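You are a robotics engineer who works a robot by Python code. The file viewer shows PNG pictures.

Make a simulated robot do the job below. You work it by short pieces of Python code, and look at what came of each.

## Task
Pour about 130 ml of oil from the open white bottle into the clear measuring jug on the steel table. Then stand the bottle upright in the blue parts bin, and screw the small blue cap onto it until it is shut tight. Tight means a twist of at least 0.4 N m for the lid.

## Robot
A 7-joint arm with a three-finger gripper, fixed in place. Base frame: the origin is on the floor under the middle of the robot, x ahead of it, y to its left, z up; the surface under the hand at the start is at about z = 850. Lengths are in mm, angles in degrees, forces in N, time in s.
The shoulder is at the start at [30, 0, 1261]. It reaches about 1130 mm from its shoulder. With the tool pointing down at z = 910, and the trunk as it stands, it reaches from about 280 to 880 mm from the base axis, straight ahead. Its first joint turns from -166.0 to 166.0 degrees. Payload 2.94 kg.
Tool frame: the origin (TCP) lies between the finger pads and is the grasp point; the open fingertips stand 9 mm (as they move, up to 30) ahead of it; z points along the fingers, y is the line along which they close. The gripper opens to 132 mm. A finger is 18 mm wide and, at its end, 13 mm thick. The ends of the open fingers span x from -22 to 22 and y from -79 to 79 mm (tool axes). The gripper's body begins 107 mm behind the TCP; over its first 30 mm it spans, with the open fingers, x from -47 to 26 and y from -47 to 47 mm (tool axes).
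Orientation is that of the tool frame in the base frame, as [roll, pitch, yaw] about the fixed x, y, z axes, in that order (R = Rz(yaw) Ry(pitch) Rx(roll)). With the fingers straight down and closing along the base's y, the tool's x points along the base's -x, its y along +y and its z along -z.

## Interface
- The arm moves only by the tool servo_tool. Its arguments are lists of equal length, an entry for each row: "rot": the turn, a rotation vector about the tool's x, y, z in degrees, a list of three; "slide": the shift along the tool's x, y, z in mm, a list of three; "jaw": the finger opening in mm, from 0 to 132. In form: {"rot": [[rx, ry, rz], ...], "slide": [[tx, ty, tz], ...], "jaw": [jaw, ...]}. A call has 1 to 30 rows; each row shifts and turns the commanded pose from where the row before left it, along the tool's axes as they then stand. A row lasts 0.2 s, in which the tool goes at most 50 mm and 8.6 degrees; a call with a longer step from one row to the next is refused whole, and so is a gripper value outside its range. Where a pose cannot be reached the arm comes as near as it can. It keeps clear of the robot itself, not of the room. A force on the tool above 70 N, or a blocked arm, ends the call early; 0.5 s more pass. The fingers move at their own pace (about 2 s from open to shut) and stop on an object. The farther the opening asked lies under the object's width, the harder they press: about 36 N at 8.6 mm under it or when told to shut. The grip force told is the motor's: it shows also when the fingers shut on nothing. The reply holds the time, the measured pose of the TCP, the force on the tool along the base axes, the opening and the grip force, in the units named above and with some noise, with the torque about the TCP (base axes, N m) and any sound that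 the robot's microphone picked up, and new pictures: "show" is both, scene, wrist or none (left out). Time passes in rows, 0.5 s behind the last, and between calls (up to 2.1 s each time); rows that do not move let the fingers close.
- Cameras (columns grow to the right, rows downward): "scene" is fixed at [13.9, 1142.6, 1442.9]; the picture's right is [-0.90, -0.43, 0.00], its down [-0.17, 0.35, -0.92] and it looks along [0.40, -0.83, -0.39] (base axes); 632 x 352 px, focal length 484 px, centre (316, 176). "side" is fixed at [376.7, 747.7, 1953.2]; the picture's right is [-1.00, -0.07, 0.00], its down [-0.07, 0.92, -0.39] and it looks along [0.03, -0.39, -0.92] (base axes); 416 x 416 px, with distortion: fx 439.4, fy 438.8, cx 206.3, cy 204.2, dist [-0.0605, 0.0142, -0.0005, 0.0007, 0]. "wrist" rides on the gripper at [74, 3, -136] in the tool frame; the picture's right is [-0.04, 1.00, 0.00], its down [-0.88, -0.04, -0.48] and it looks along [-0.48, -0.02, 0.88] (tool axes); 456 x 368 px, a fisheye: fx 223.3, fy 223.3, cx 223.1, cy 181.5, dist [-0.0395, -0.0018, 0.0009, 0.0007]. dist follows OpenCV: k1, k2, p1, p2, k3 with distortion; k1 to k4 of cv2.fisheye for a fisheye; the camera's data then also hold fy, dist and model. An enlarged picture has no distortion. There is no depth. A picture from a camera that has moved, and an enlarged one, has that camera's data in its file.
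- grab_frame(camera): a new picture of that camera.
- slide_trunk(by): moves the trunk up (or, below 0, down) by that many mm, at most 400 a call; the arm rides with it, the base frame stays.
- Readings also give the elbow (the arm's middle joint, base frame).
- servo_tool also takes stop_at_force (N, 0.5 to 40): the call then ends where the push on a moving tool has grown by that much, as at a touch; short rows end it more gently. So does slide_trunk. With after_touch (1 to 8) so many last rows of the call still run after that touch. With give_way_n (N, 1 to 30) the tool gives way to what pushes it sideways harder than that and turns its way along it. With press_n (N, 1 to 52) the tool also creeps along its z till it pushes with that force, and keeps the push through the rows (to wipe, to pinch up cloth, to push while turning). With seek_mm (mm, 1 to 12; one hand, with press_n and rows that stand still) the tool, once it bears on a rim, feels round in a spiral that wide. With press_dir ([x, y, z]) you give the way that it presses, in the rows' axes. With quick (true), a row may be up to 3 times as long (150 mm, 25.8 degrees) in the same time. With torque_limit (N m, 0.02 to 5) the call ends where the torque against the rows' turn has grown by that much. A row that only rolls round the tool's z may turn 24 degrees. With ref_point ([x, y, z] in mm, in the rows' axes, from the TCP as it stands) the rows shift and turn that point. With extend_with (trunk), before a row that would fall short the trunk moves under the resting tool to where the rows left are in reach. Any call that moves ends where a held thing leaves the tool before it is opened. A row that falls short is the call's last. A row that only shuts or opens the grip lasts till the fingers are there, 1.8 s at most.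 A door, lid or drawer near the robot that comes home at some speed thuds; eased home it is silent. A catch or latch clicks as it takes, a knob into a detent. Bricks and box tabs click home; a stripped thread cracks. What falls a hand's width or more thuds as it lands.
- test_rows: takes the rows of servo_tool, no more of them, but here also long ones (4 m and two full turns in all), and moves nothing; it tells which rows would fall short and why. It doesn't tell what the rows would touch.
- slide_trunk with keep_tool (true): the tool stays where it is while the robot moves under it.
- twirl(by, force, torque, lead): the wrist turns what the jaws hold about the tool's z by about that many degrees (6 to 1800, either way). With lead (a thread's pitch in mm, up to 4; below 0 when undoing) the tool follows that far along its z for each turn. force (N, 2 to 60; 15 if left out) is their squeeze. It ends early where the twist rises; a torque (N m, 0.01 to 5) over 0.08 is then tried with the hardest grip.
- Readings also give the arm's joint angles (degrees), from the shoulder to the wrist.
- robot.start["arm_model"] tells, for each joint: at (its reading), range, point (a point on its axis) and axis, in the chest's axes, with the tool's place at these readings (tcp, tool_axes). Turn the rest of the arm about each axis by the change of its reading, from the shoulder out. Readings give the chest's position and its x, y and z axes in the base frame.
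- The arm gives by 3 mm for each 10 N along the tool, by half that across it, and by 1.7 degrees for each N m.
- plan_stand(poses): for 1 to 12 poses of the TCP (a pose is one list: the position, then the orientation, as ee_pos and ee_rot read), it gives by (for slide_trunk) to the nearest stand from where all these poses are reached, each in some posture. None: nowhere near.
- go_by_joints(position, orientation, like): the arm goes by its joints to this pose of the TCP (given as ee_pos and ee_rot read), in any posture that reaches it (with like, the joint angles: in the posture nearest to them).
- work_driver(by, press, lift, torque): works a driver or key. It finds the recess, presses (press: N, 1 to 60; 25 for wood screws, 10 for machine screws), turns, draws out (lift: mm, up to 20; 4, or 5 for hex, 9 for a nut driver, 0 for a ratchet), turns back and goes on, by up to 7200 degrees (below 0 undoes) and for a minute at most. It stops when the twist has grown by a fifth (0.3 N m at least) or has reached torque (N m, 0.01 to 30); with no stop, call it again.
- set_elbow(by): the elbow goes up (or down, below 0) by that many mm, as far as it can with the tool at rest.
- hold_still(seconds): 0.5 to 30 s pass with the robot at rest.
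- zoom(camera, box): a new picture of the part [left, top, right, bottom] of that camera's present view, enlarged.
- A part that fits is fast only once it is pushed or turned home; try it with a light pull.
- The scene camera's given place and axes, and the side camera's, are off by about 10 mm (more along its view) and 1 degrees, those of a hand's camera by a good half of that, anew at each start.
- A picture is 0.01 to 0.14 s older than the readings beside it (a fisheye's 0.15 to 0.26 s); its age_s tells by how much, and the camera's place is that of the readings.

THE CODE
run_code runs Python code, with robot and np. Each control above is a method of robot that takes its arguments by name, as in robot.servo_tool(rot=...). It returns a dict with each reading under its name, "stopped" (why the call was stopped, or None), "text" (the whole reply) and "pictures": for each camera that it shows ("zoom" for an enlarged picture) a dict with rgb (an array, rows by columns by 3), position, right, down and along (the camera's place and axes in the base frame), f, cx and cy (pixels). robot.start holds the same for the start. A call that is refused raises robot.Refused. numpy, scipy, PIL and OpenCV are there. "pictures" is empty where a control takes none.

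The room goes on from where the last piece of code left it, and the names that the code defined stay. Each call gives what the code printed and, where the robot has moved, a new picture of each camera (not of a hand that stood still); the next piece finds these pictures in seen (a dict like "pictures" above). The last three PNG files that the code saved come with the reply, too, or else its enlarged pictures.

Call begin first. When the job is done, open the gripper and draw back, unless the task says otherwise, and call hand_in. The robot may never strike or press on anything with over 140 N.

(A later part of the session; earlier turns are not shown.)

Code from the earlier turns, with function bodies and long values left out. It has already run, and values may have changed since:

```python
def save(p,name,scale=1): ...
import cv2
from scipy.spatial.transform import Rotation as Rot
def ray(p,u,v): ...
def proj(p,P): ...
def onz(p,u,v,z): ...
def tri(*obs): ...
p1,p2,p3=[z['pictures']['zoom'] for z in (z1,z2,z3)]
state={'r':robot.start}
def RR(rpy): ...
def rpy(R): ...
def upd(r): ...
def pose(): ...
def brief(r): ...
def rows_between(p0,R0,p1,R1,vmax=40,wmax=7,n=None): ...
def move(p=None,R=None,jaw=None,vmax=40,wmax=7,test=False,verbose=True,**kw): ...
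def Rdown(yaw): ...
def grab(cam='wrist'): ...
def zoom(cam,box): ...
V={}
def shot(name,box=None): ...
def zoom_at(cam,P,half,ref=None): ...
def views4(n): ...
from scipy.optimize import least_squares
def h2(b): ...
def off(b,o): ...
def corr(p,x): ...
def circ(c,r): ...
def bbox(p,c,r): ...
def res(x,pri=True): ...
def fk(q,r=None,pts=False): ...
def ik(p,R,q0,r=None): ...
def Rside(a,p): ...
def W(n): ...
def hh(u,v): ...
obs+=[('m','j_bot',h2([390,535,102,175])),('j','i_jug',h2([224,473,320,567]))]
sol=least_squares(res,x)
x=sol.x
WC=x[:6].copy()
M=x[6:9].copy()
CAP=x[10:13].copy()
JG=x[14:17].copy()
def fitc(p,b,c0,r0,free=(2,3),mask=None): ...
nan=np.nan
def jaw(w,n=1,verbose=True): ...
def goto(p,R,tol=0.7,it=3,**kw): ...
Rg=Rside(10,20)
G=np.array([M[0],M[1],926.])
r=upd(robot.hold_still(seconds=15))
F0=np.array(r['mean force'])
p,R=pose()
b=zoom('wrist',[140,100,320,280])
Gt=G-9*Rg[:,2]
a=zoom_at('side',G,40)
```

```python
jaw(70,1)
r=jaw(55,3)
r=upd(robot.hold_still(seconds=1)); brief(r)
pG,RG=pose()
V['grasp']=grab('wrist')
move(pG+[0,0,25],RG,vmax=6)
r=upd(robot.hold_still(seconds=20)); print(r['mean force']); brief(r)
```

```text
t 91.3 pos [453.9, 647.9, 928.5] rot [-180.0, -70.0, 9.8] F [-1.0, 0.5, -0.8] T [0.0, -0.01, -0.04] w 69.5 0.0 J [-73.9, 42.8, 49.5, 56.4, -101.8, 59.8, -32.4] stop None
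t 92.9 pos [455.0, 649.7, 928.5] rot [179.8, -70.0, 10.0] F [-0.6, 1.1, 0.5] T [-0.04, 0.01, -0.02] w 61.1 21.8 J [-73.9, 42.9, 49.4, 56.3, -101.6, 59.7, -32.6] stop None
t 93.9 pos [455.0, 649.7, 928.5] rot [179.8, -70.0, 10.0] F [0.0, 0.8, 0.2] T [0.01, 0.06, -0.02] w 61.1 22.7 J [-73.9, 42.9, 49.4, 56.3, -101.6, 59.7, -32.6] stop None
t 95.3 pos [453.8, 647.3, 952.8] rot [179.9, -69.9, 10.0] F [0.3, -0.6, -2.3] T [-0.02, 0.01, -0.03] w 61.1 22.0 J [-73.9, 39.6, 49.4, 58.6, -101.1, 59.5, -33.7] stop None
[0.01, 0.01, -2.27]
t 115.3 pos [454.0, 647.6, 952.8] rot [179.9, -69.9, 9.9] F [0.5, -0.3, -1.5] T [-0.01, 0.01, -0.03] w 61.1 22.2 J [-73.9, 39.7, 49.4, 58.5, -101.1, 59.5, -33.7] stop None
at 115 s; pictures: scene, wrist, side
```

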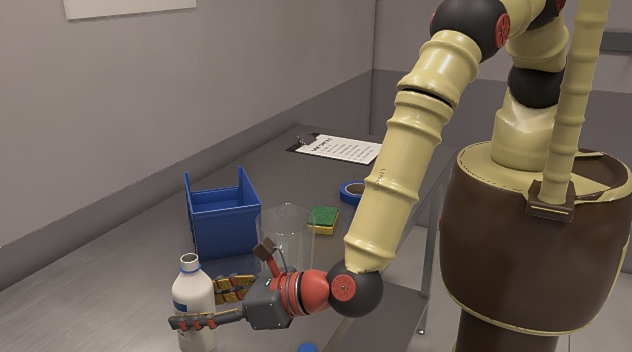

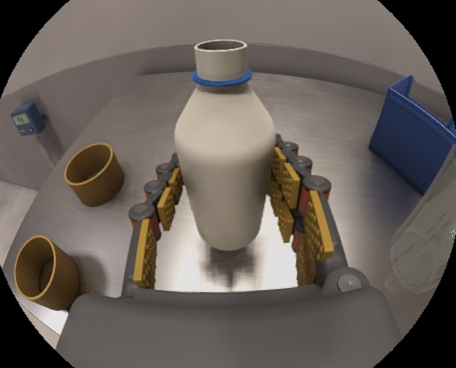

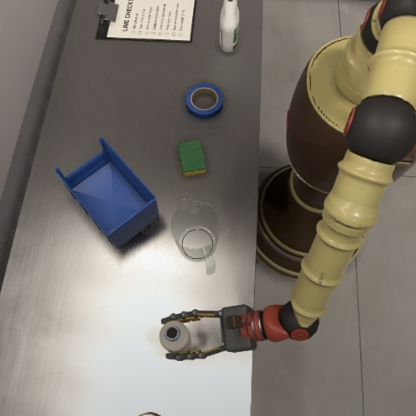

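```python
import time
def weigh(n=2,s=30):
    o=[]
    for i in range(n):
        r=upd(robot.hold_still(seconds=s)); o.append(r['mean force'])
    o=np.array(o); print('Fz',o[:,2],'mean',o.mean(0).round(3).tolist()); return o[:,2].mean()
t0=time.time(); W0=weigh(3); print(time.time()-t0)
# bottle interior model (height from base)
hs=np.arange(2,171,0.5)+.25
def rin(h): return np.interp(h,[0,118,124,129,151,171],[30,30,29.3,27,12,11.6])
def volkeep(th):
    th=np.radians(th); r=rin(hs)
    # point (x toward the low side,h): z=h cos - x sin <= lip z
    x0=11.6-(171-hs)*np.cos(th)/np.sin(th)
    c=np.clip(x0/r,-1,1); A=r*r*(np.arccos(c)-c*np.sqrt(1-c*c)); return A.sum()*.5/1000
for th in (1,40,50,55,60,65,68,70,72,74,76,78,80,82,84,86,88,90): print(th,round(volkeep(th),1),end=' | ')
V['held']=zoom('wrist',[170,20,280,130]); save(V['held'],'a.png',2)
```

```text
Fz [-2.36 -2.34 -2.34] mean [-0.01, 0.01, -2.347]
140.61520433425903
1 393.3 | 40 389.1 | 50 385.5 | 55 379.8 | 60 370.9 | 65 357.6 | 68 346.2 | 70 336.7 | 72 324.9 | 74 310.0 | 76 290.7 | 78 266.4 | 80 239.4 | 82 211.0 | 84 182.0 | 86 153.0 | 88 124.6 | 90 97.2 |
at 205 s; pictures: scene, wrist, side, a.png
```

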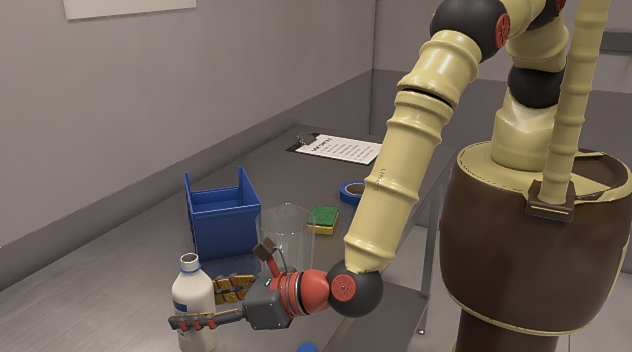

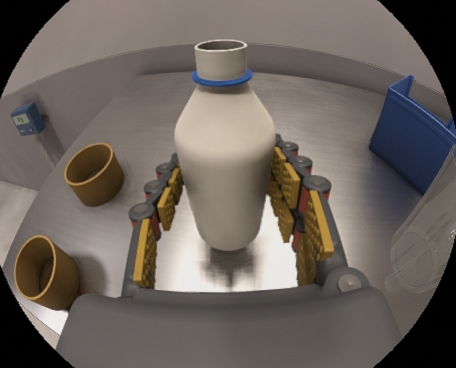

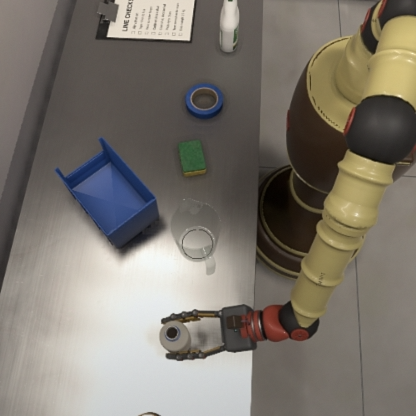

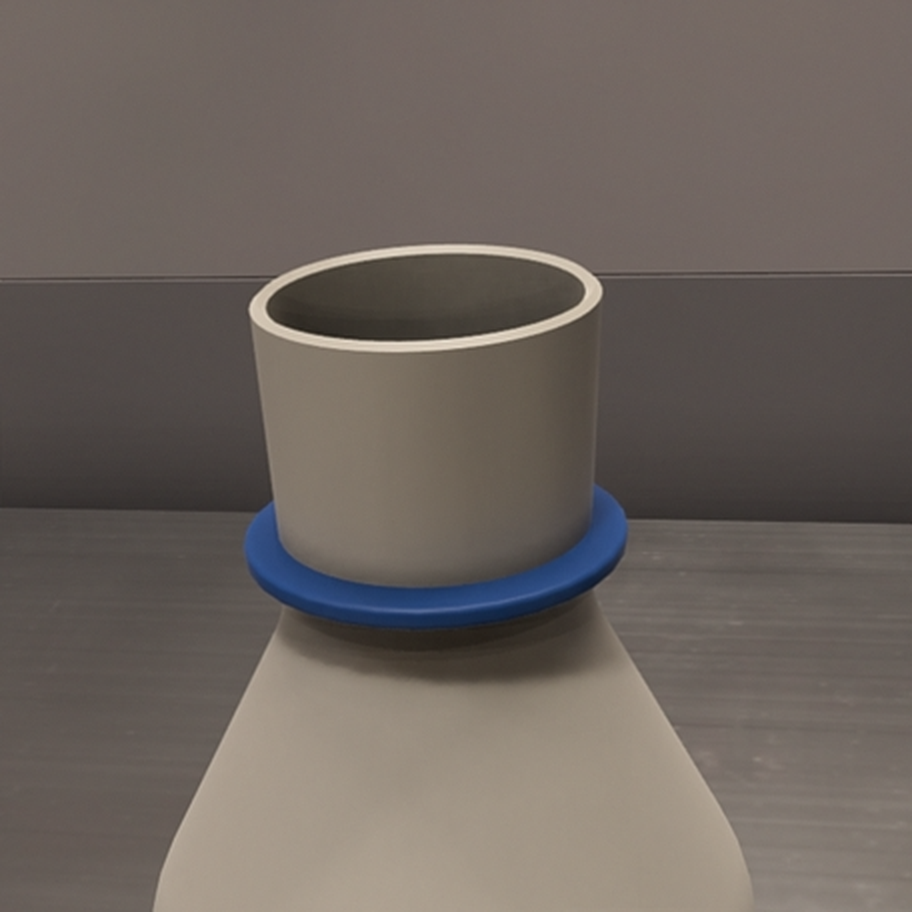

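```python
W0=(3*2.347*30+2.27*20)/110
p,R=pose()
y,e=fitc(W('held'),h2([249,603,244,352]),[M[0],M[1],1043],13.24,free=(0,1,2)); print(y,e)
mouth_t=R.T@(y[:3]-p); axis_t=RG.T@np.array([0,0,1.]); print(mouth_t,axis_t)
fwd_t=np.cross(axis_t,[0,1,0]); fwd_t/=np.linalg.norm(fwd_t); print(fwd_t)
lip_t=mouth_t+13.2*fwd_t
AZ=5
def pourpose(th,lipz=None,back=15):
    R=Rside(AZ,20+th)
    if lipz is None: lipz=np.interp(th,[40,50,60,70,80,90],[1095,1075,1060,1047,1036,1030])
    L=np.array([JG[0]-back*np.cos(np.radians(AZ)),JG[1]-back*np.sin(np.radians(AZ)),lipz])
    return L-R@lip_t,R
q=np.array(state['r']['joint angles'])
way=[(np.array([454,647,1110.]),RG),(np.array([410,520,1120.]),Rside(AZ,45)),(pourpose(40,1150)),pourpose(40),pourpose(50),pourpose(60),pourpose(70),pourpose(80),pourpose(92)]
for pp,Rr in way:
    q,e=ik(pp,Rr,q); print(pp,q.round(0),round(e,2),fk(q,pts=True)[2][5])
rot=[];sl=[];p0,R0=pose()
for pp,Rr in way:
    a,b=rows_between(p0,R0,pp,Rr,n=3); rot+=a;sl+=b;p0,R0=pp,Rr
print(robot.test_rows(rot=rot,slide=sl,jaw=[55]*len(rot))['text'])
```

```text
[ 459.28  648.94 1043.84   13.24] [-0.37  0.36  1.38 -1.15]
[ 87.36  -0.37 -26.19] [ 0.94  0.   -0.34]
[ 0.34 -0.    0.94]
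[ 454.  647. 1110.] [-73.  25.  46.  68. -95.  58. -45.] 0.0 [ 205.8   604.17 1201.61]
[ 410.  520. 1120.] [-69.   7.  40.  89. -68.  43. -64.] 0.0 [ 221.17  503.48 1309.47]
[ 348.51  386.11 1092.12] [-63.  -5.  38. 111. -54.  31. -76.] 0.0 [ 214.97  374.44 1324.21]
[ 348.51  386.11 1037.12] [-63.  -4.  46. 107. -63.  28. -66.] 0.0 [ 214.97  374.43 1269.2 ]
[ 339.6   385.33 1030.62] [-59.   2.  36. 110. -41.  25. -89.] 0.0 [ 248.24  377.35 1282.46]
[ 333.15  384.77 1030.47] [ -55.    6.   31.  109.  -16.   28. -116.] 0.0 [ 286.77  380.72 1294.41]
[ 329.38  384.44 1033.21] [ -52.    9.   29.  105.    0.   36. -134.] 0.0 [ 329.37  384.45 1301.23]
[ 328.38  384.35 1038.38] [ -48.   13.   28.  101.   10.   46. -144.] 0.0 [ 374.75  388.41 1302.32]
[ 330.9   384.57 1051.63] [ -44.   19.   25.   95.   16.   59. -152.] 0.0 [ 430.92  393.32 1300.13]
every row is in reach
at 205 s; pictures: scene, wrist, side
```

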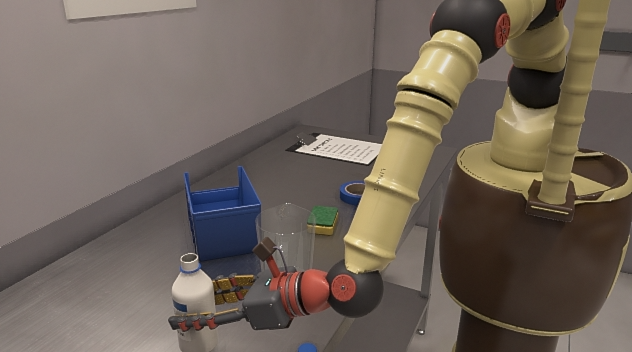

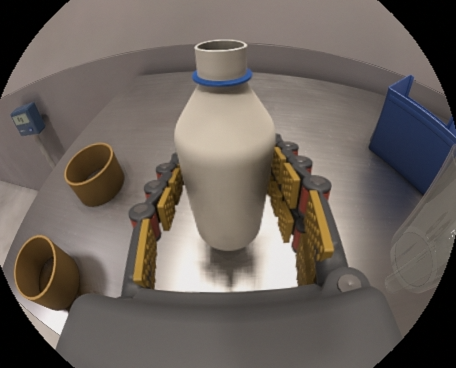

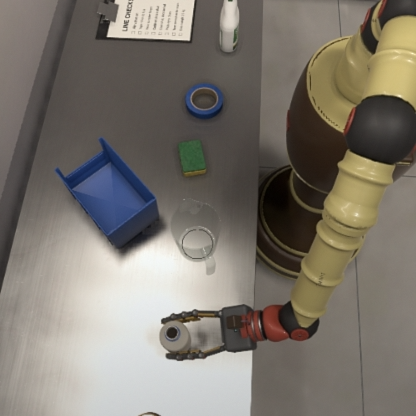

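```python
JBOX=[236,198,340,302]
E_scene=zoom('scene',[256,250,316,308])
move(*way[0],vmax=12,wmax=2)
move(*way[1],vmax=12,wmax=2)
move(*way[2],vmax=12,wmax=2)
```

```text
t 208.5 pos [452.3, 647.1, 1110.9] rot [-179.8, -70.4, 9.6] F [-0.4, -0.3, -1.3] T [-0.01, 0.03, 0.01] w 61.1 22.0 J [-74.0, 23.9, 45.7, 68.6, -95.7, 58.4, -44.4] stop None
t 212.2 pos [411.4, 519.0, 1117.9] rot [-180.0, -44.9, 5.1] F [1.1, -0.6, -2.4] T [-0.01, -0.01, 0.01] w 61.1 22.0 J [-69.1, 7.0, 41.3, 89.4, -69.0, 42.8, -62.3] stop None
t 215.3 pos [347.9, 385.3, 1094.0] rot [-179.7, -30.0, 4.9] F [-0.5, -0.5, -3.5] T [0.01, 0.0, -0.02] w 61.1 21.7 J [-63.7, -5.8, 39.9, 110.6, -56.6, 30.7, -72.6] stop None
at 215 s; pictures: scene, wrist, side, 115_zoom.png
```

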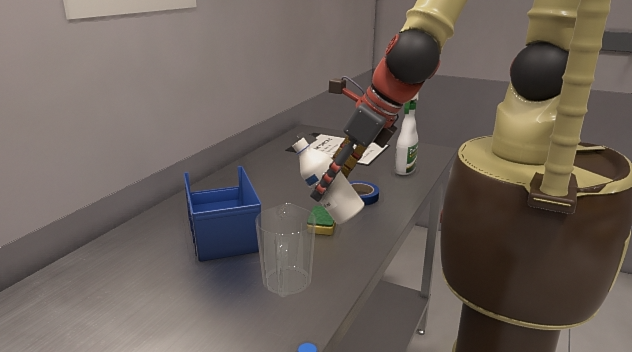

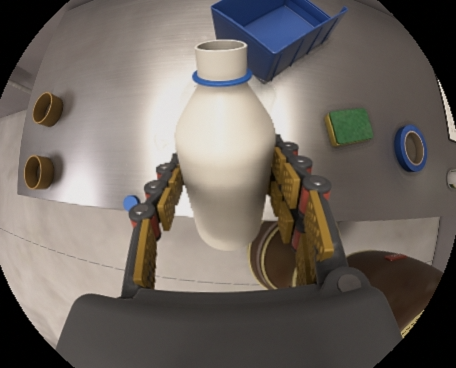

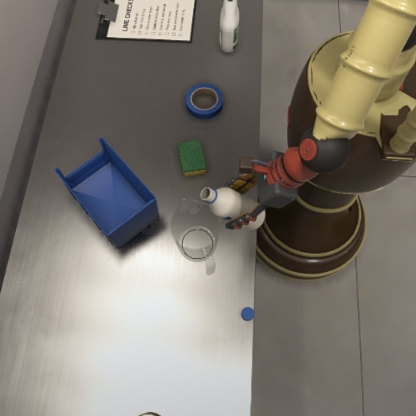

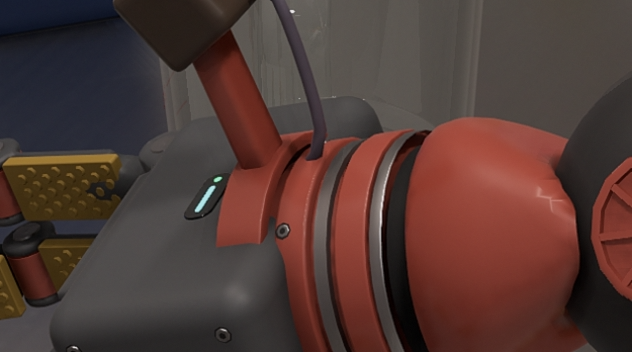

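```python
sj=zoom('scene',JBOX); sb=zoom('scene',[150,260,242,352]); E_scene=zoom('scene',[256,250,316,308])
def res2(x):
    o=list((bbox(corr(sj,x),JG,41.25)-h2([495,755,484,637]))/sj['f']*1000)
    o+=list(((bbox(corr(sj,x),[JG[0],JG[1],x[6]],x[7])-h2([412,822,0,246]))[[0,1,3]])/sj['f']*1000)
    o+=list((bbox(corr(sb,x),M,13.24)-h2([522,656,56,133]))/sb['f']*800)
    o+=list((proj(corr(p1,x),CAP)[0]-[434,343])/p1['f']*900)
    return np.r_[np.array(o)/0.5,x[:3]/10,x[3:6]/1,(x[6]-995)/5,(x[7]-60.5)/2]
s2=least_squares(res2,np.r_[np.zeros(6),995,60.5]); print(s2.x,s2.fun); SC=s2.x[:6]
def tilt():
    p,R=pose(); return np.degrees(np.arccos((R@axis_t)[2])), p+R@lip_t
for th in (45,50,55,60):
    move(*pourpose(th),vmax=8,wmax=1,verbose=False); print(tilt())
brief(state['r'])
save(zoom('scene',[226,150,400,302]),'a.png',2)
```

```text
[ 18.79 -13.4  -12.97  -0.37  -0.63   0.08 995.08  61.04] [ 1.24  1.85 -1.1  -0.24 -2.49 -2.67  0.17  1.81  0.54 -0.56 -2.07 -0.05  3.48  1.88 -1.34 -1.3  -0.37 -0.63  0.08  0.02  0.27]
(np.float64(45.2), array([ 420.5 ,  392.74, 1085.35]))
(np.float64(49.70014681615115), array([ 421.23,  393.3 , 1073.31]))
(np.float64(55.30056184251163), array([ 421.72,  391.56, 1067.95]))
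(np.float64(60.000543046369195), array([ 420.14,  392.14, 1060.03]))
t 221.6 pos [332.4, 384.3, 1030.5] rot [-179.8, -10.0, 4.9] F [-0.3, -0.1, -2.3] T [0.02, -0.04, 0.03] w 61.1 21.7 J [-56.0, 10.3, 26.3, 112.8, -18.5, 25.0, -112.5] stop None
at 222 s; pictures: scene, wrist, side, a.png
```

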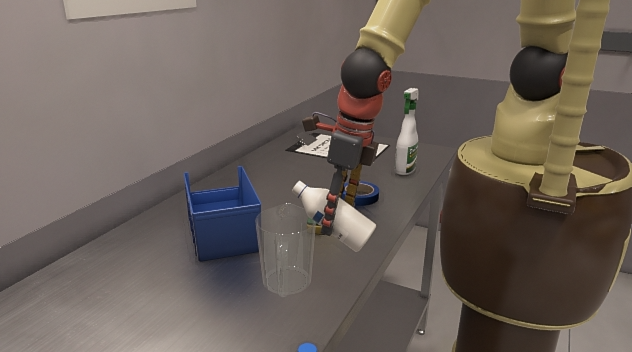

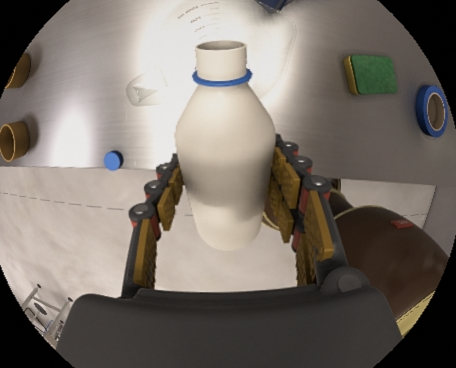

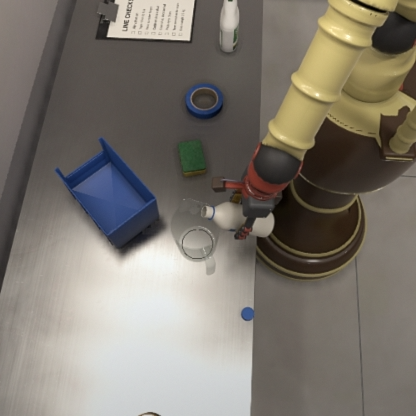

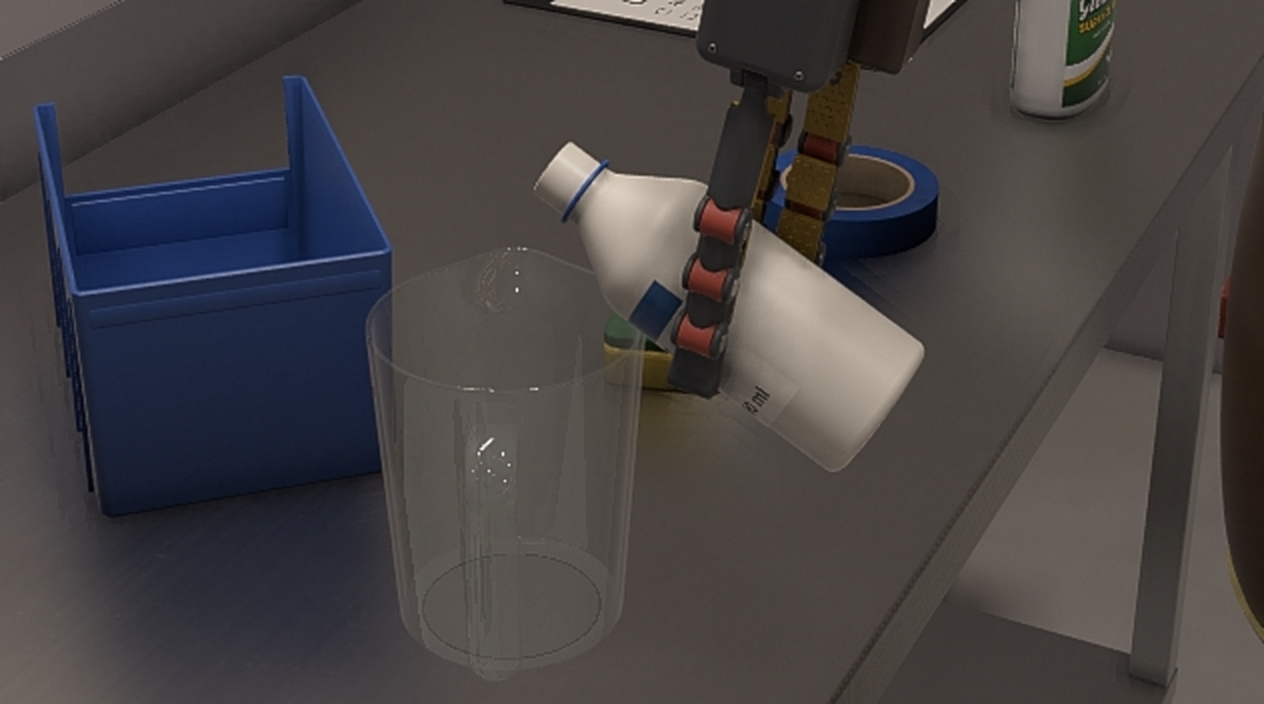

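```python
LB=[256,250,316,308]
def look(): return zoom('scene',LB)
def chg(p):
    a=cv2.GaussianBlur(p['rgb'].astype(np.float32),(0,0),1.5); b=cv2.GaussianBlur(E_scene['rgb'].astype(np.float32),(0,0),1.5)
    a=a[:,170:470];b=b[:,170:470]
    a*=np.median(b)/np.median(a)
    return int((np.abs(a-b).max(2)>14).sum())
for th in (63,66,69,71,73,75,76,77,78):
    move(*pourpose(th),vmax=4,wmax=0.6,verbose=False); upd(robot.hold_still(seconds=1))
    L=look(); c=chg(L); print(tilt(),c)
    if c>150: break
brief(state['r'])
save(zoom('scene',[226,170,380,302]),'a.png',2); save(L,'b.png',2); save(zoom('wrist',[150,0,290,140]),'c.png',2)
```

```text
(np.float64(62.70013326284237), array([ 421.7 ,  393.55, 1056.25])) 0
(np.float64(65.90029351838261), array([ 420.77,  393.  , 1051.82])) 0
(np.float64(69.0), array([ 420.75,  393.24, 1049.49])) 0
(np.float64(71.2001260880958), array([ 420.36,  392.6 , 1044.86])) 10
(np.float64(73.00003116786118), array([ 420.5 ,  394.09, 1043.06])) 0
(np.float64(74.8002773829372), array([ 421.03,  390.92, 1041.95])) 0
(np.float64(75.90027549849523), array([ 421.51,  394.09, 1041.67])) 0
(np.float64(77.3), array([ 421.36,  393.23, 1036.9 ])) 0
(np.float64(77.90003023534743), array([ 421.  ,  391.95, 1039.73])) 0
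t 241.3 pos [328.5, 383.3, 1038.7] rot [179.9, 7.9, 5.1] F [-0.9, -0.1, -2.8] T [0.0, -0.08, 0.0] w 61.1 22.1 J [-49.1, 16.4, 21.7, 106.8, 8.5, 40.8, -142.7] stop None
at 241 s; pictures: scene, wrist, side, a.png, b.png, c.png
```

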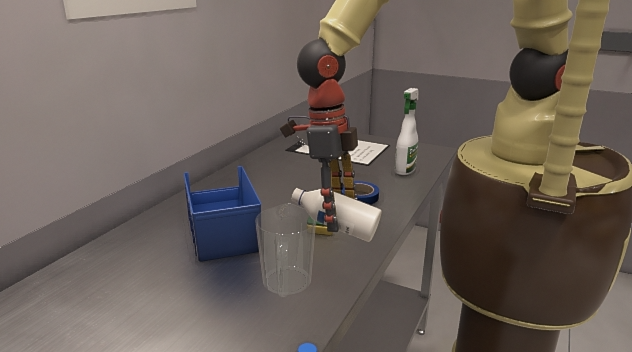

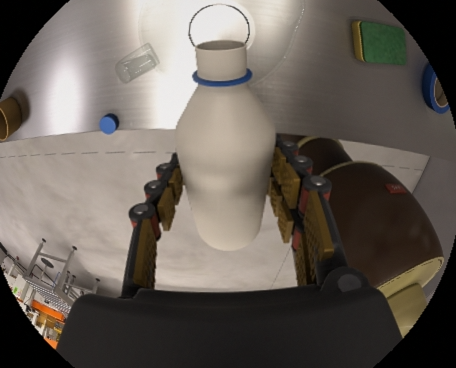

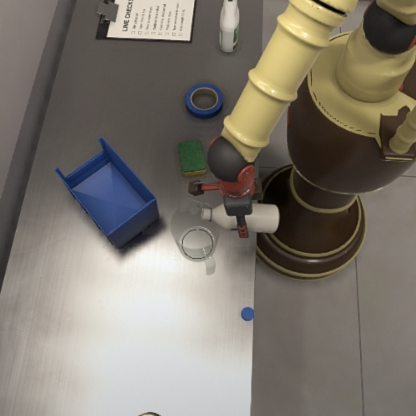

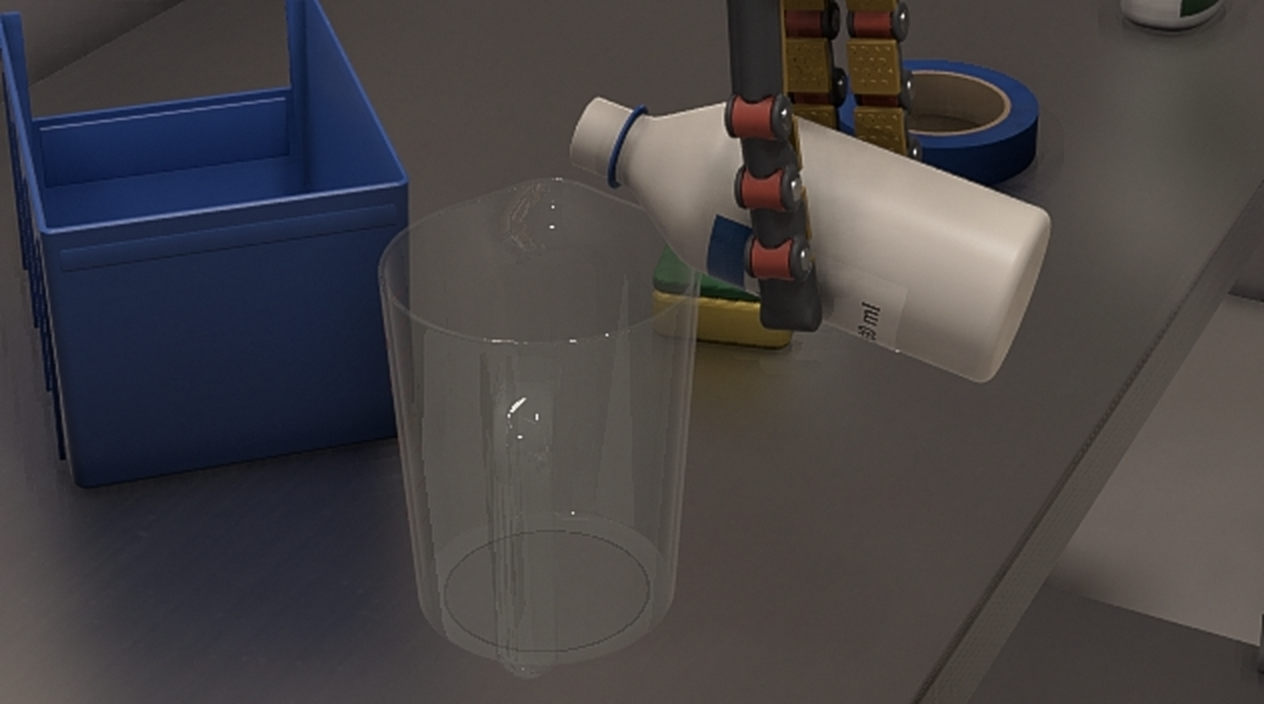

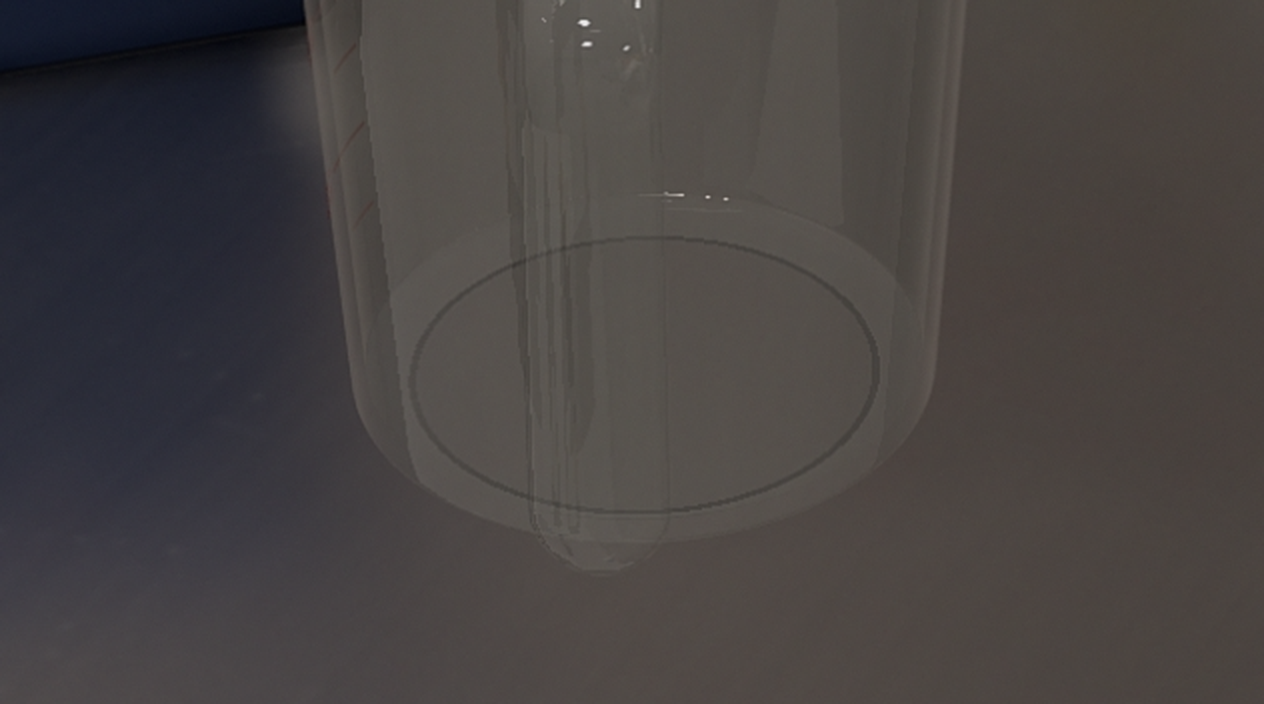

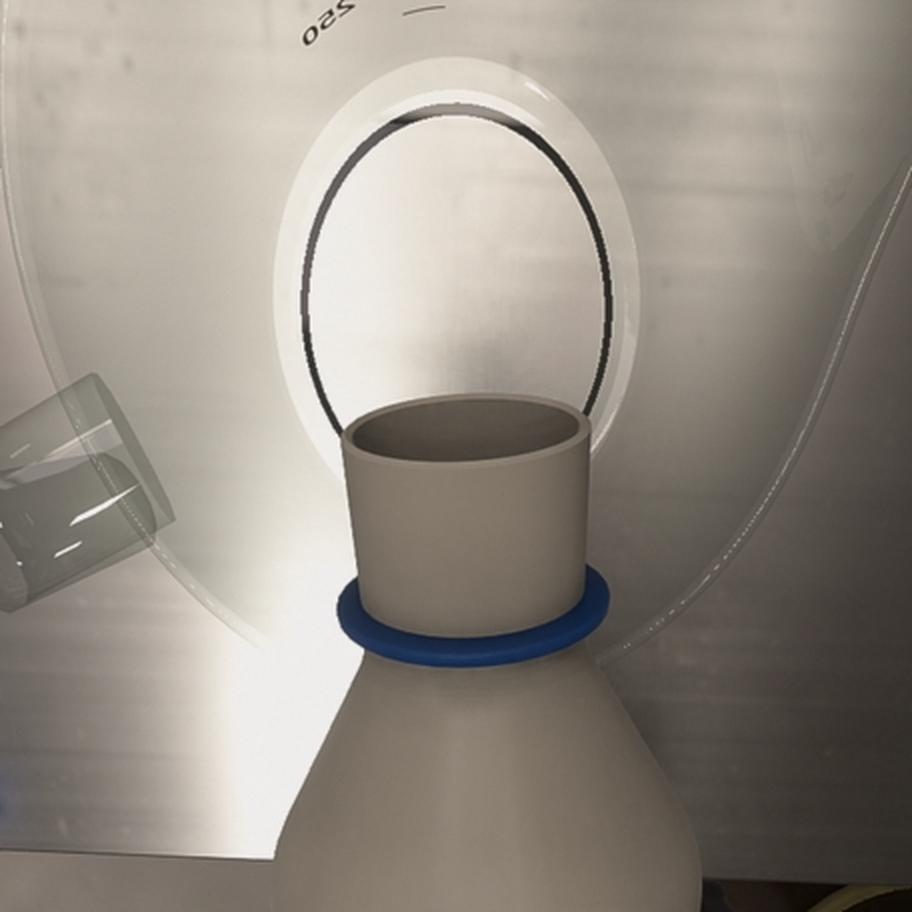

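```python
W78=weigh(1,20)
def tip(d,n=None,dz=0):
    n=n or max(1,int(np.ceil(abs(d)/0.4)))
    p,R=pose(); s=R.T@np.array([0,0,dz])/n
    return upd(robot.servo_tool(rot=[[0,-d/n,0]]*n,slide=[s.tolist()]*n,jaw=[55]*n,ref_point=lip_t.tolist()))
print(rpy(pose()[1]@Rot.from_rotvec([0,np.radians(-1),0]).as_matrix()))
for i in range(6):
    tip(1,dz=-0.5); upd(robot.hold_still(seconds=2))
    L=look(); c=chg(L); print(tilt(),c)
    if c>150: break
brief(state['r'])
save(zoom('scene',[226,170,380,302]),'a.png',2); save(L,'b.png',2); save(zoom('wrist',[170,0,270,100]),'c.png',2)
```

```text
Fz [-2.32] mean [-0.05, -0.01, -2.32]
[179.9   8.9   5.1]
(np.float64(79.000480496548), array([ 419.52,  392.01, 1039.15])) 0
(np.float64(80.10026845598392), array([ 419.59,  392.23, 1038.26])) 0
(np.float64(80.90106854046239), array([ 419.23,  392.12, 1037.17])) 0
(np.float64(82.00073703402113), array([ 419.64,  392.44, 1036.68])) 0
(np.float64(83.20105349894193), array([ 419.29,  392.96, 1035.14])) 135
(np.float64(84.20072709030073), array([ 420.56,  392.71, 1036.03])) 930
t 279.9 pos [328.5, 384.2, 1045.2] rot [-179.7, 14.2, 5.1] F [-0.2, -0.2, -1.6] T [0.02, -0.04, 0.01] w 61.1 21.6 J [-46.8, 18.8, 20.8, 104.0, 13.3, 47.6, -148.2] stop None
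at 281 s; pictures: scene, wrist, side, a.png, b.png, c.png
```

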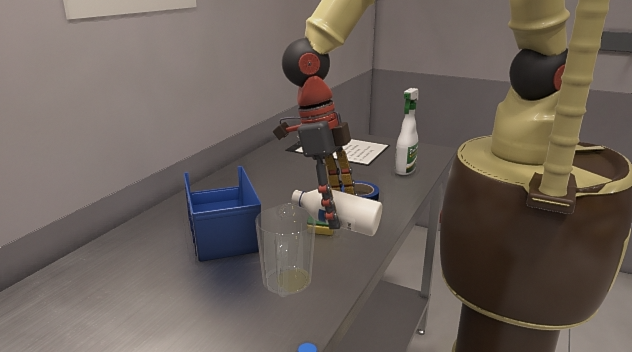

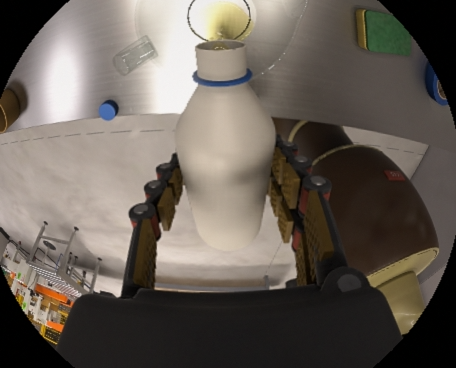

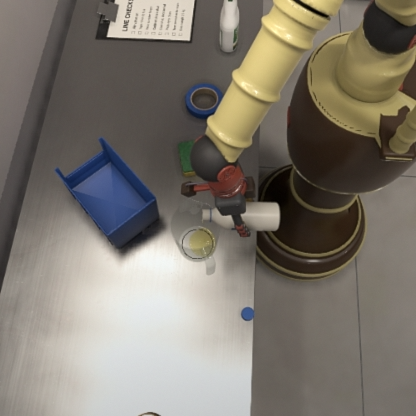

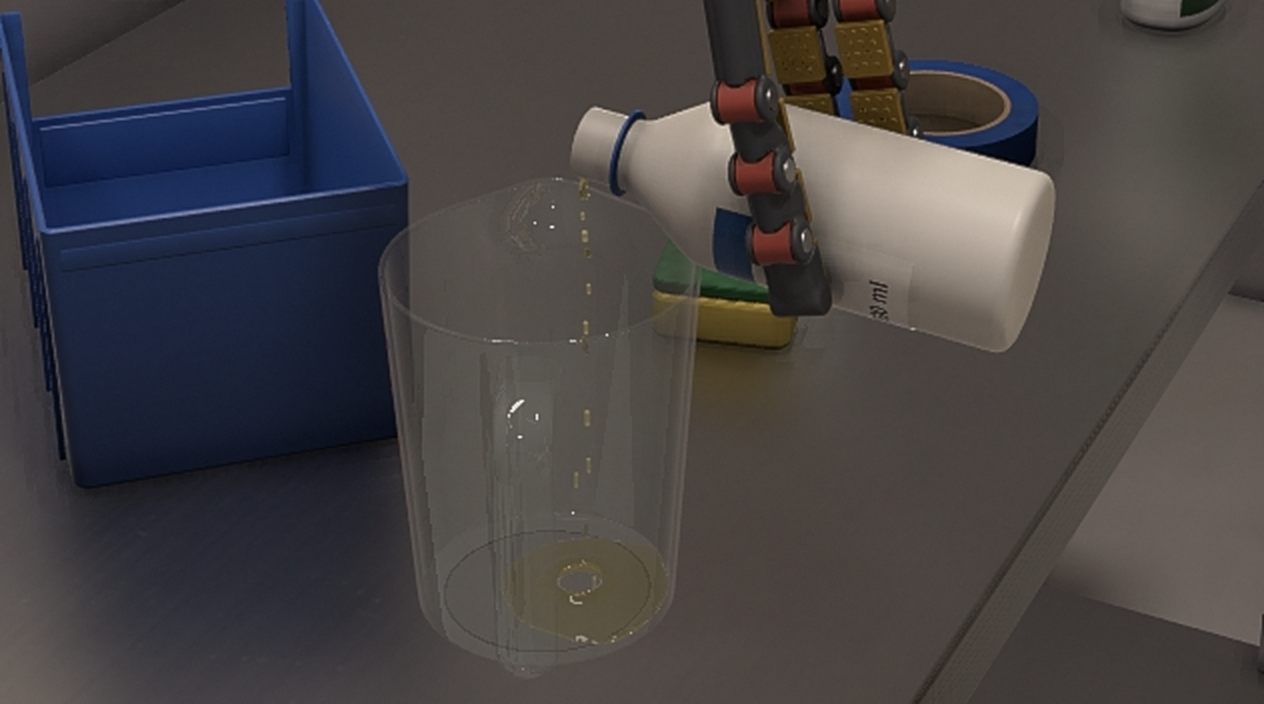

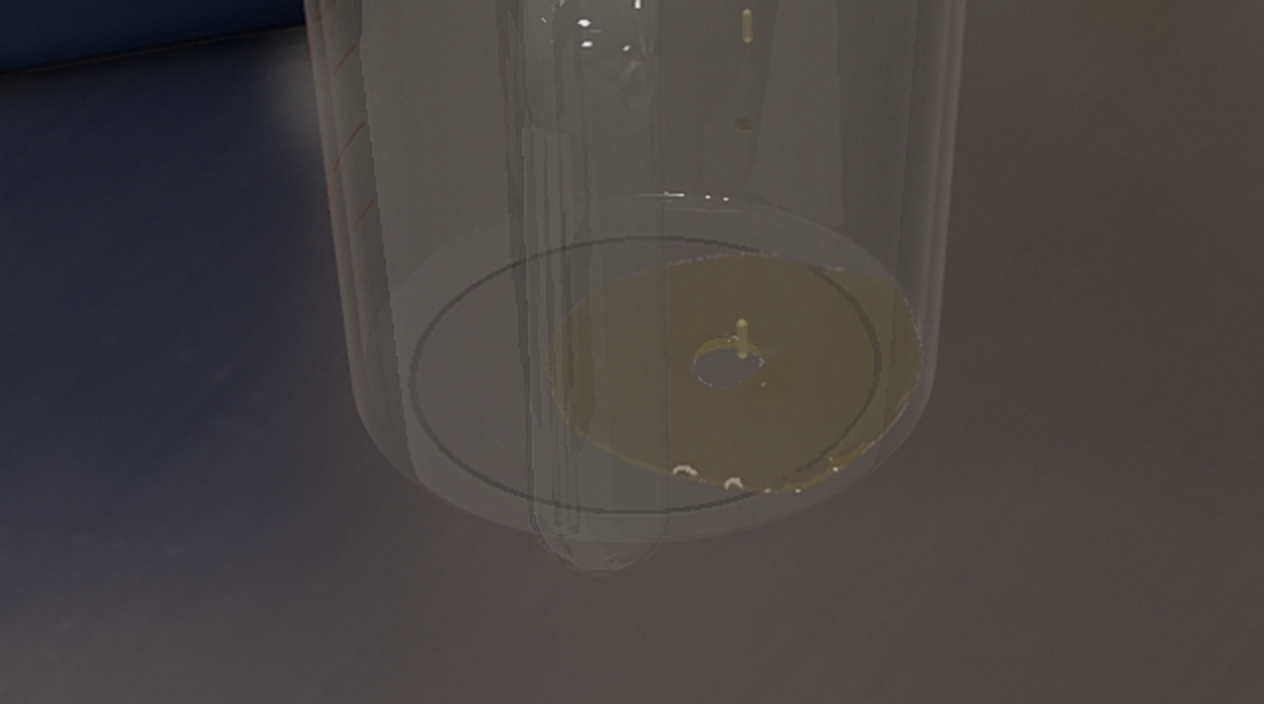

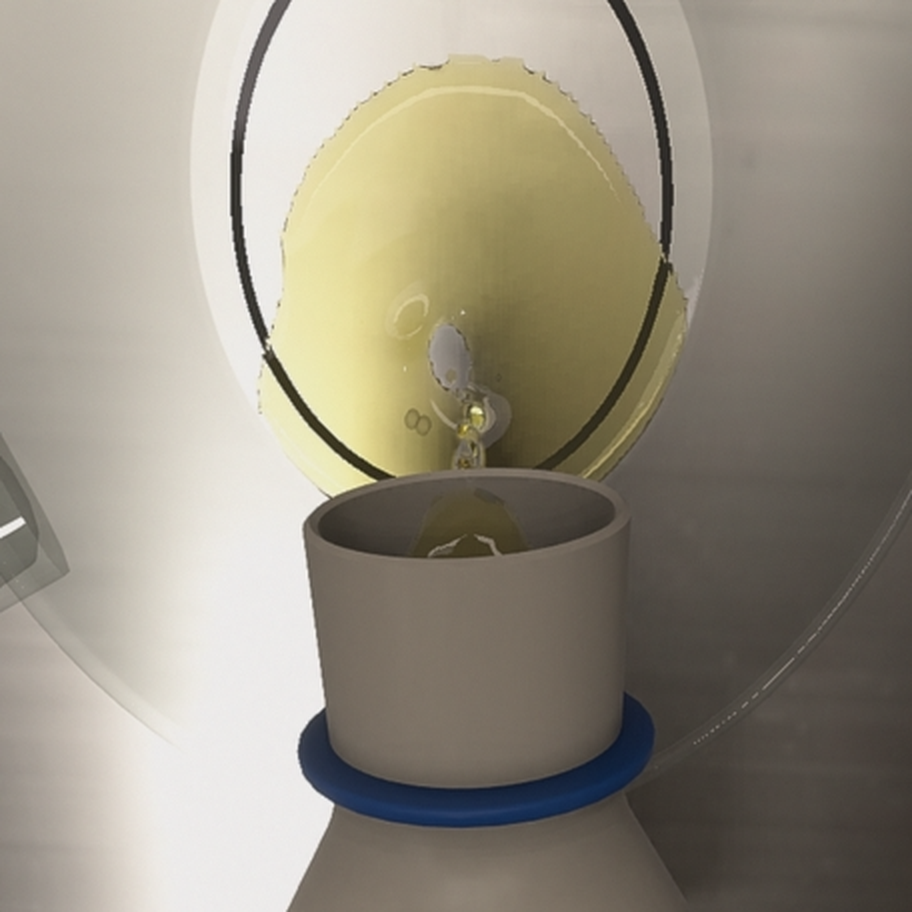

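```python
for i in range(4):
    tip(1,dz=-0.5); upd(robot.hold_still(seconds=2)); print(tilt())
for i in range(3):
    r=upd(robot.hold_still(seconds=10)); print(r['mean force'],(W0+r['mean force'][2])/9.81/0.92*1000)
save(zoom('scene',[226,170,380,302]),'a.png',2); save(look(),'b.png',2); save(zoom('wrist',[170,0,270,100]),'c.png',2)
```

```text
(np.float64(84.80026078265529), array([ 419.57,  392.09, 1035.16]))
(np.float64(86.00025884593697), array([ 419.04,  391.07, 1035.23]))
(np.float64(87.20025691488362), array([ 420.08,  391.39, 1031.9 ]))
(np.float64(87.90071052581696), array([ 418.68,  391.94, 1032.48]))
[-0.05, -0.02, -1.74] 65.70491512653456
[0.07, 0.01, -1.69] 71.2449585604751
[0.0, 0.03, -1.71] 69.02894118689888
at 325 s; pictures: scene, wrist, side, a.png, b.png, c.png
```

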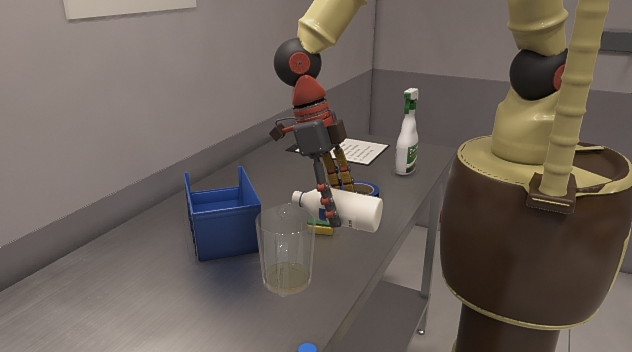

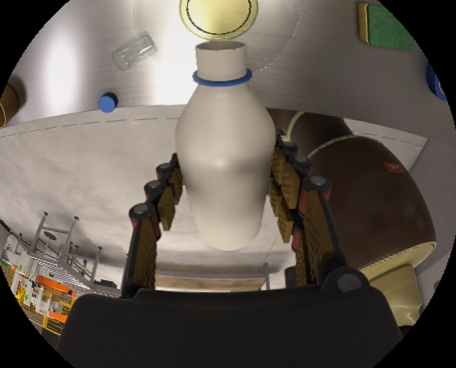

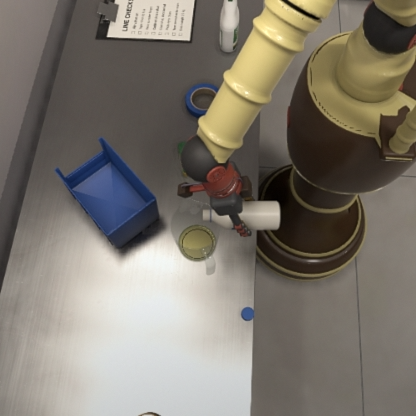

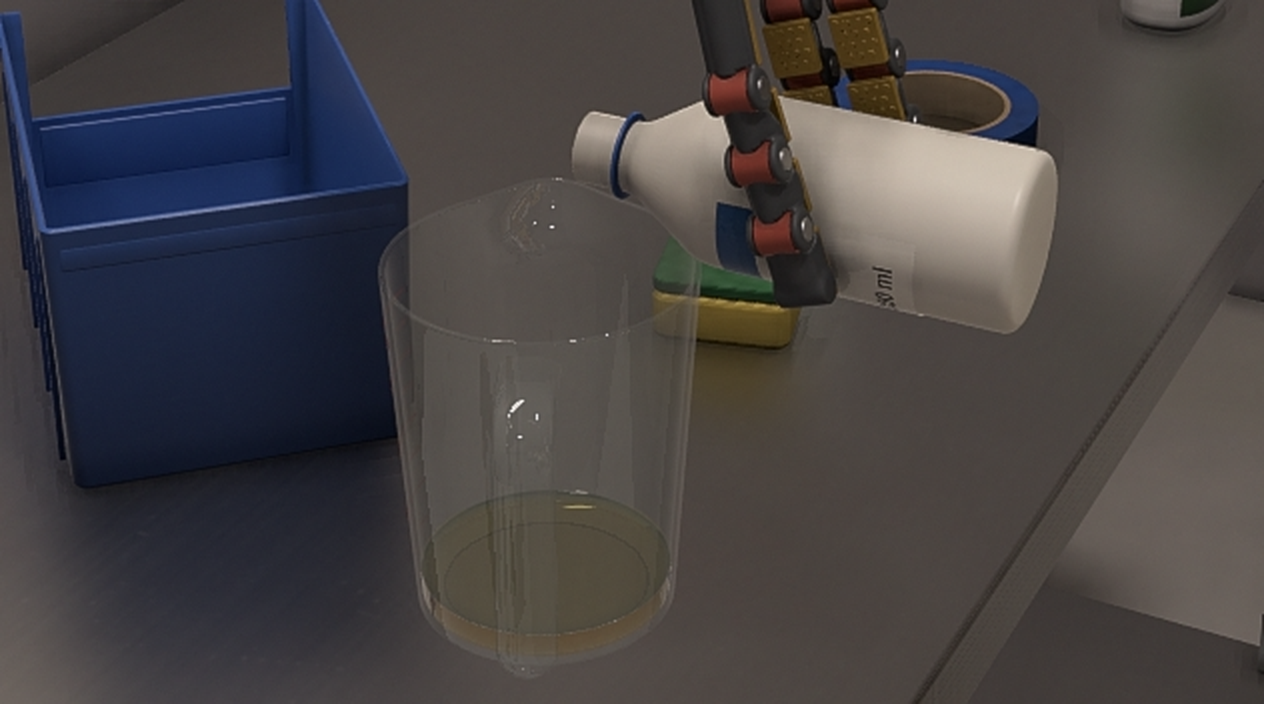

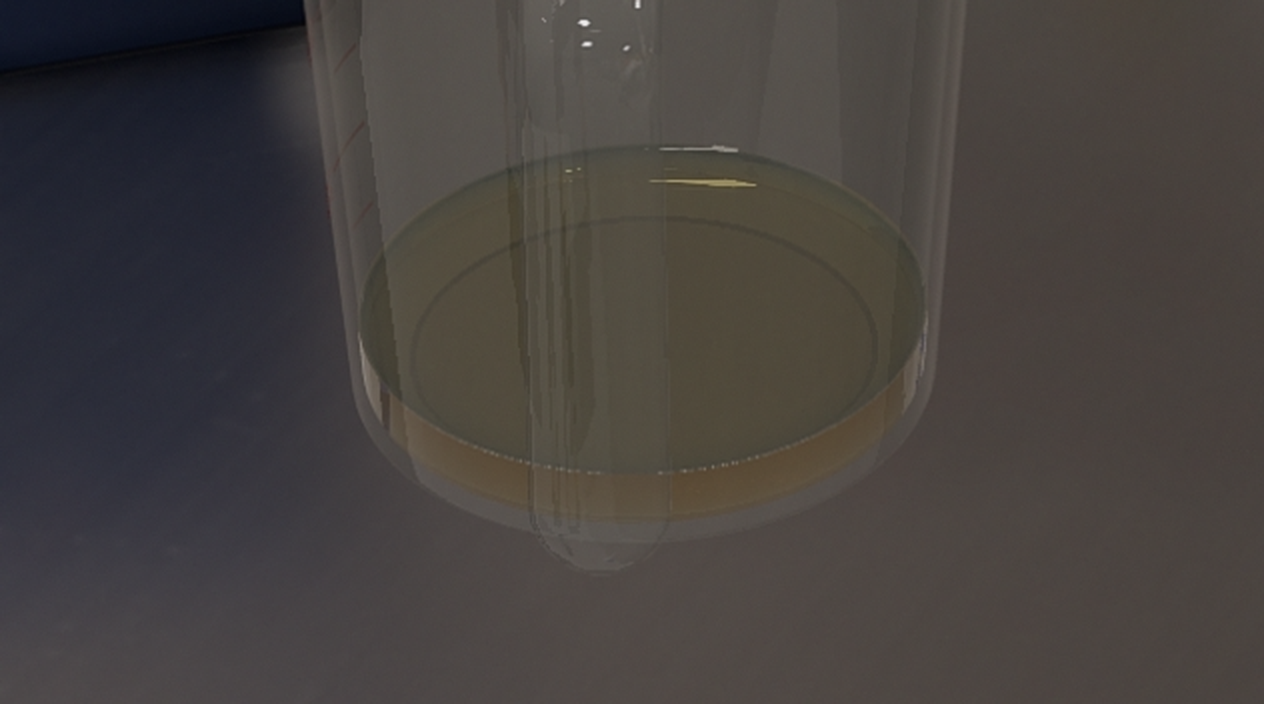

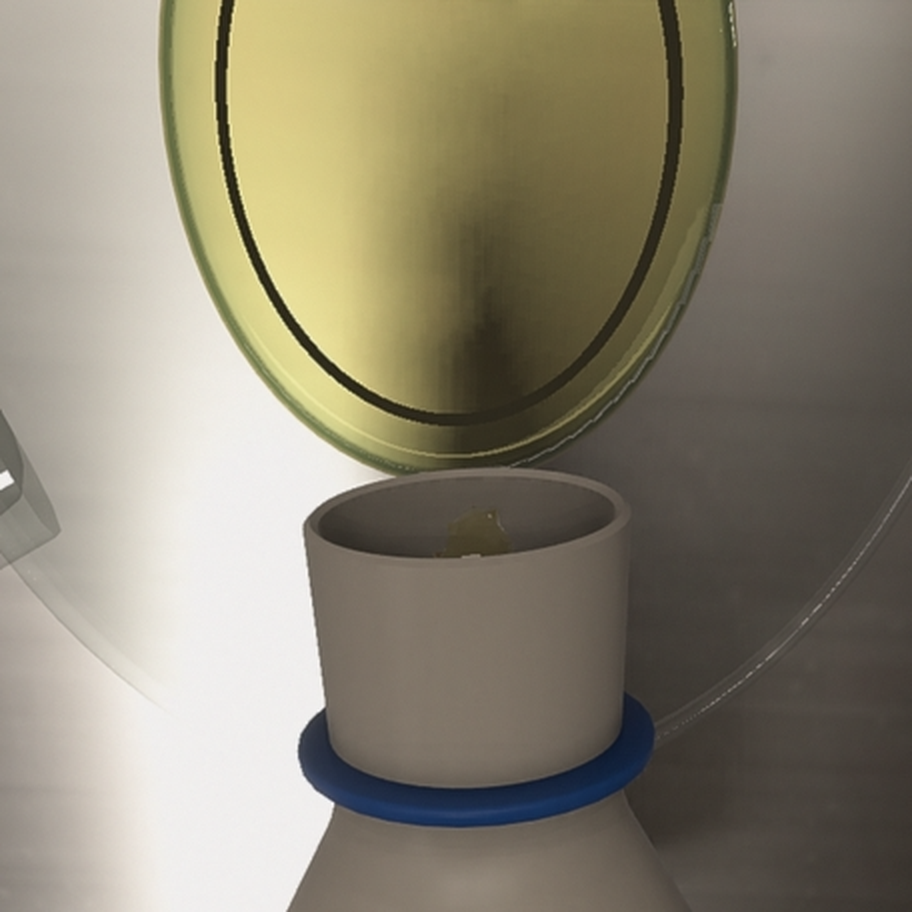

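```python
pe=corr(E_scene,SC)
y,e=fitc(pe,h2([411,880,237,513]),JG,41.25,free=(0,1,3)); print('ring',y,e); JS=y[:3].copy()
yb,e=fitc(pe,h2([nan,nan,193,521]),JS+[0,0,3],49); print('floor',yb,e)
ys,e=fitc(pe,h2([359,927,145,474]),JS+[0,0,13],49); print('surf',ys,e)
print('vol',np.pi*((yb[3]+ys[3])/2)**2*(ys[2]-yb[2])/1000)
def onwall(p,u,v,c,rfun,far=True):
    o,d=ray(p,u,v); z=870
    for _ in range(8):
        r=rfun(z); a=d[:2]@d[:2]; b=(o[:2]-c[:2])@d[:2]; cc=((o[:2]-c[:2])**2).sum()-r*r
        t=(-b+(1 if far else -1)*np.sqrt(max(b*b-a*cc,0)))/a; X=o+t*d; z=X[2]
    return X
rout=lambda z: np.interp(z,[850,995],[51.3,60.8])
for uv in [(374,201),(364,122),(354,44)]: 
    X=onwall(pe,*hh(*uv),JS,rout); print(X,np.degrees(np.arctan2(X[1]-JS[1],X[0]-JS[0])))
for uv in [(503,590),(503,612),(501,633),(501,655),(501,678),(500,700),(499,723),(498,748)]:
    X=onwall(W('a_jug'),*hh(*uv),JG,rout); print(X,np.degrees(np.arctan2(X[1]-JS[1],X[0]-JS[0])))
```

```text
ring [435.69 395.17 846.97  41.24] [ 0.19 -0.19 -0.33  0.3 ]
floor [435.69 395.17 851.21  48.94] [-0. -0.]
surf [435.69 395.17 861.23  49.68] [ 0.1  -0.2  -0.27  0.25]
vol 76.55173582317313
[488.1  399.29 869.41] 4.496043633307127
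[489.16 399.47 885.75] 4.591644048686058
[490.19 399.68 901.72] 4.726090432745258
[488.01 398.81 866.92] 3.9798232523684716
[489.12 399.2  884.26] 4.307213504762252
[490.16 398.84 899.64] 3.851912940034314
[491.14 399.2  915.  ] 4.15514016540087
[492.1  399.56 930.11] 4.4432174537660245
[493.   399.56 943.67] 4.373846123945387
[493.88 399.57 957.06] 4.3213770178441
[494.77 399.61 970.79] 4.294734243472552
at 325 s; pictures: none, as the robot has not moved
```

```python
for i in range(3):
    tip(1,dz=-0.3); upd(robot.hold_still(seconds=2)); print(tilt())
upd(robot.hold_still(seconds=10))
r=upd(robot.hold_still(seconds=25)); print(r['mean force'],(W0+r['mean force'][2])/9.81/0.92*1000)
def lvlpic(name):
    L=look(); im=cv2.resize(L['rgb'],None,fx=2,fy=2,interpolation=cv2.INTER_CUBIC)
    im=np.clip(im.astype(float)*1.6,0,255).astype(np.uint8)
    uv=(proj(pe,circ([JS[0],JS[1],868.3],50.15))+.5)*2-.5
    for q in uv[::4]: cv2.circle(im,tuple(q.round().astype(int)),1,(255,0,0),-1)
    save(im,name); return L
lvlpic('b.png'); save(zoom('scene',[226,170,380,302]),'a.png',1)
```

```text
(np.float64(89.20070473155684), array([ 419.7 ,  392.07, 1031.61]))
(np.float64(90.30069983182506), array([ 418.97,  392.08, 1032.46]))
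(np.float64(90.80025113864971), array([ 419.21,  391.95, 1032.06]))
[-0.02, 0.0, -1.45] 97.83716704338958
at 369 s; pictures: scene, wrist, side, b.png, a.png
```

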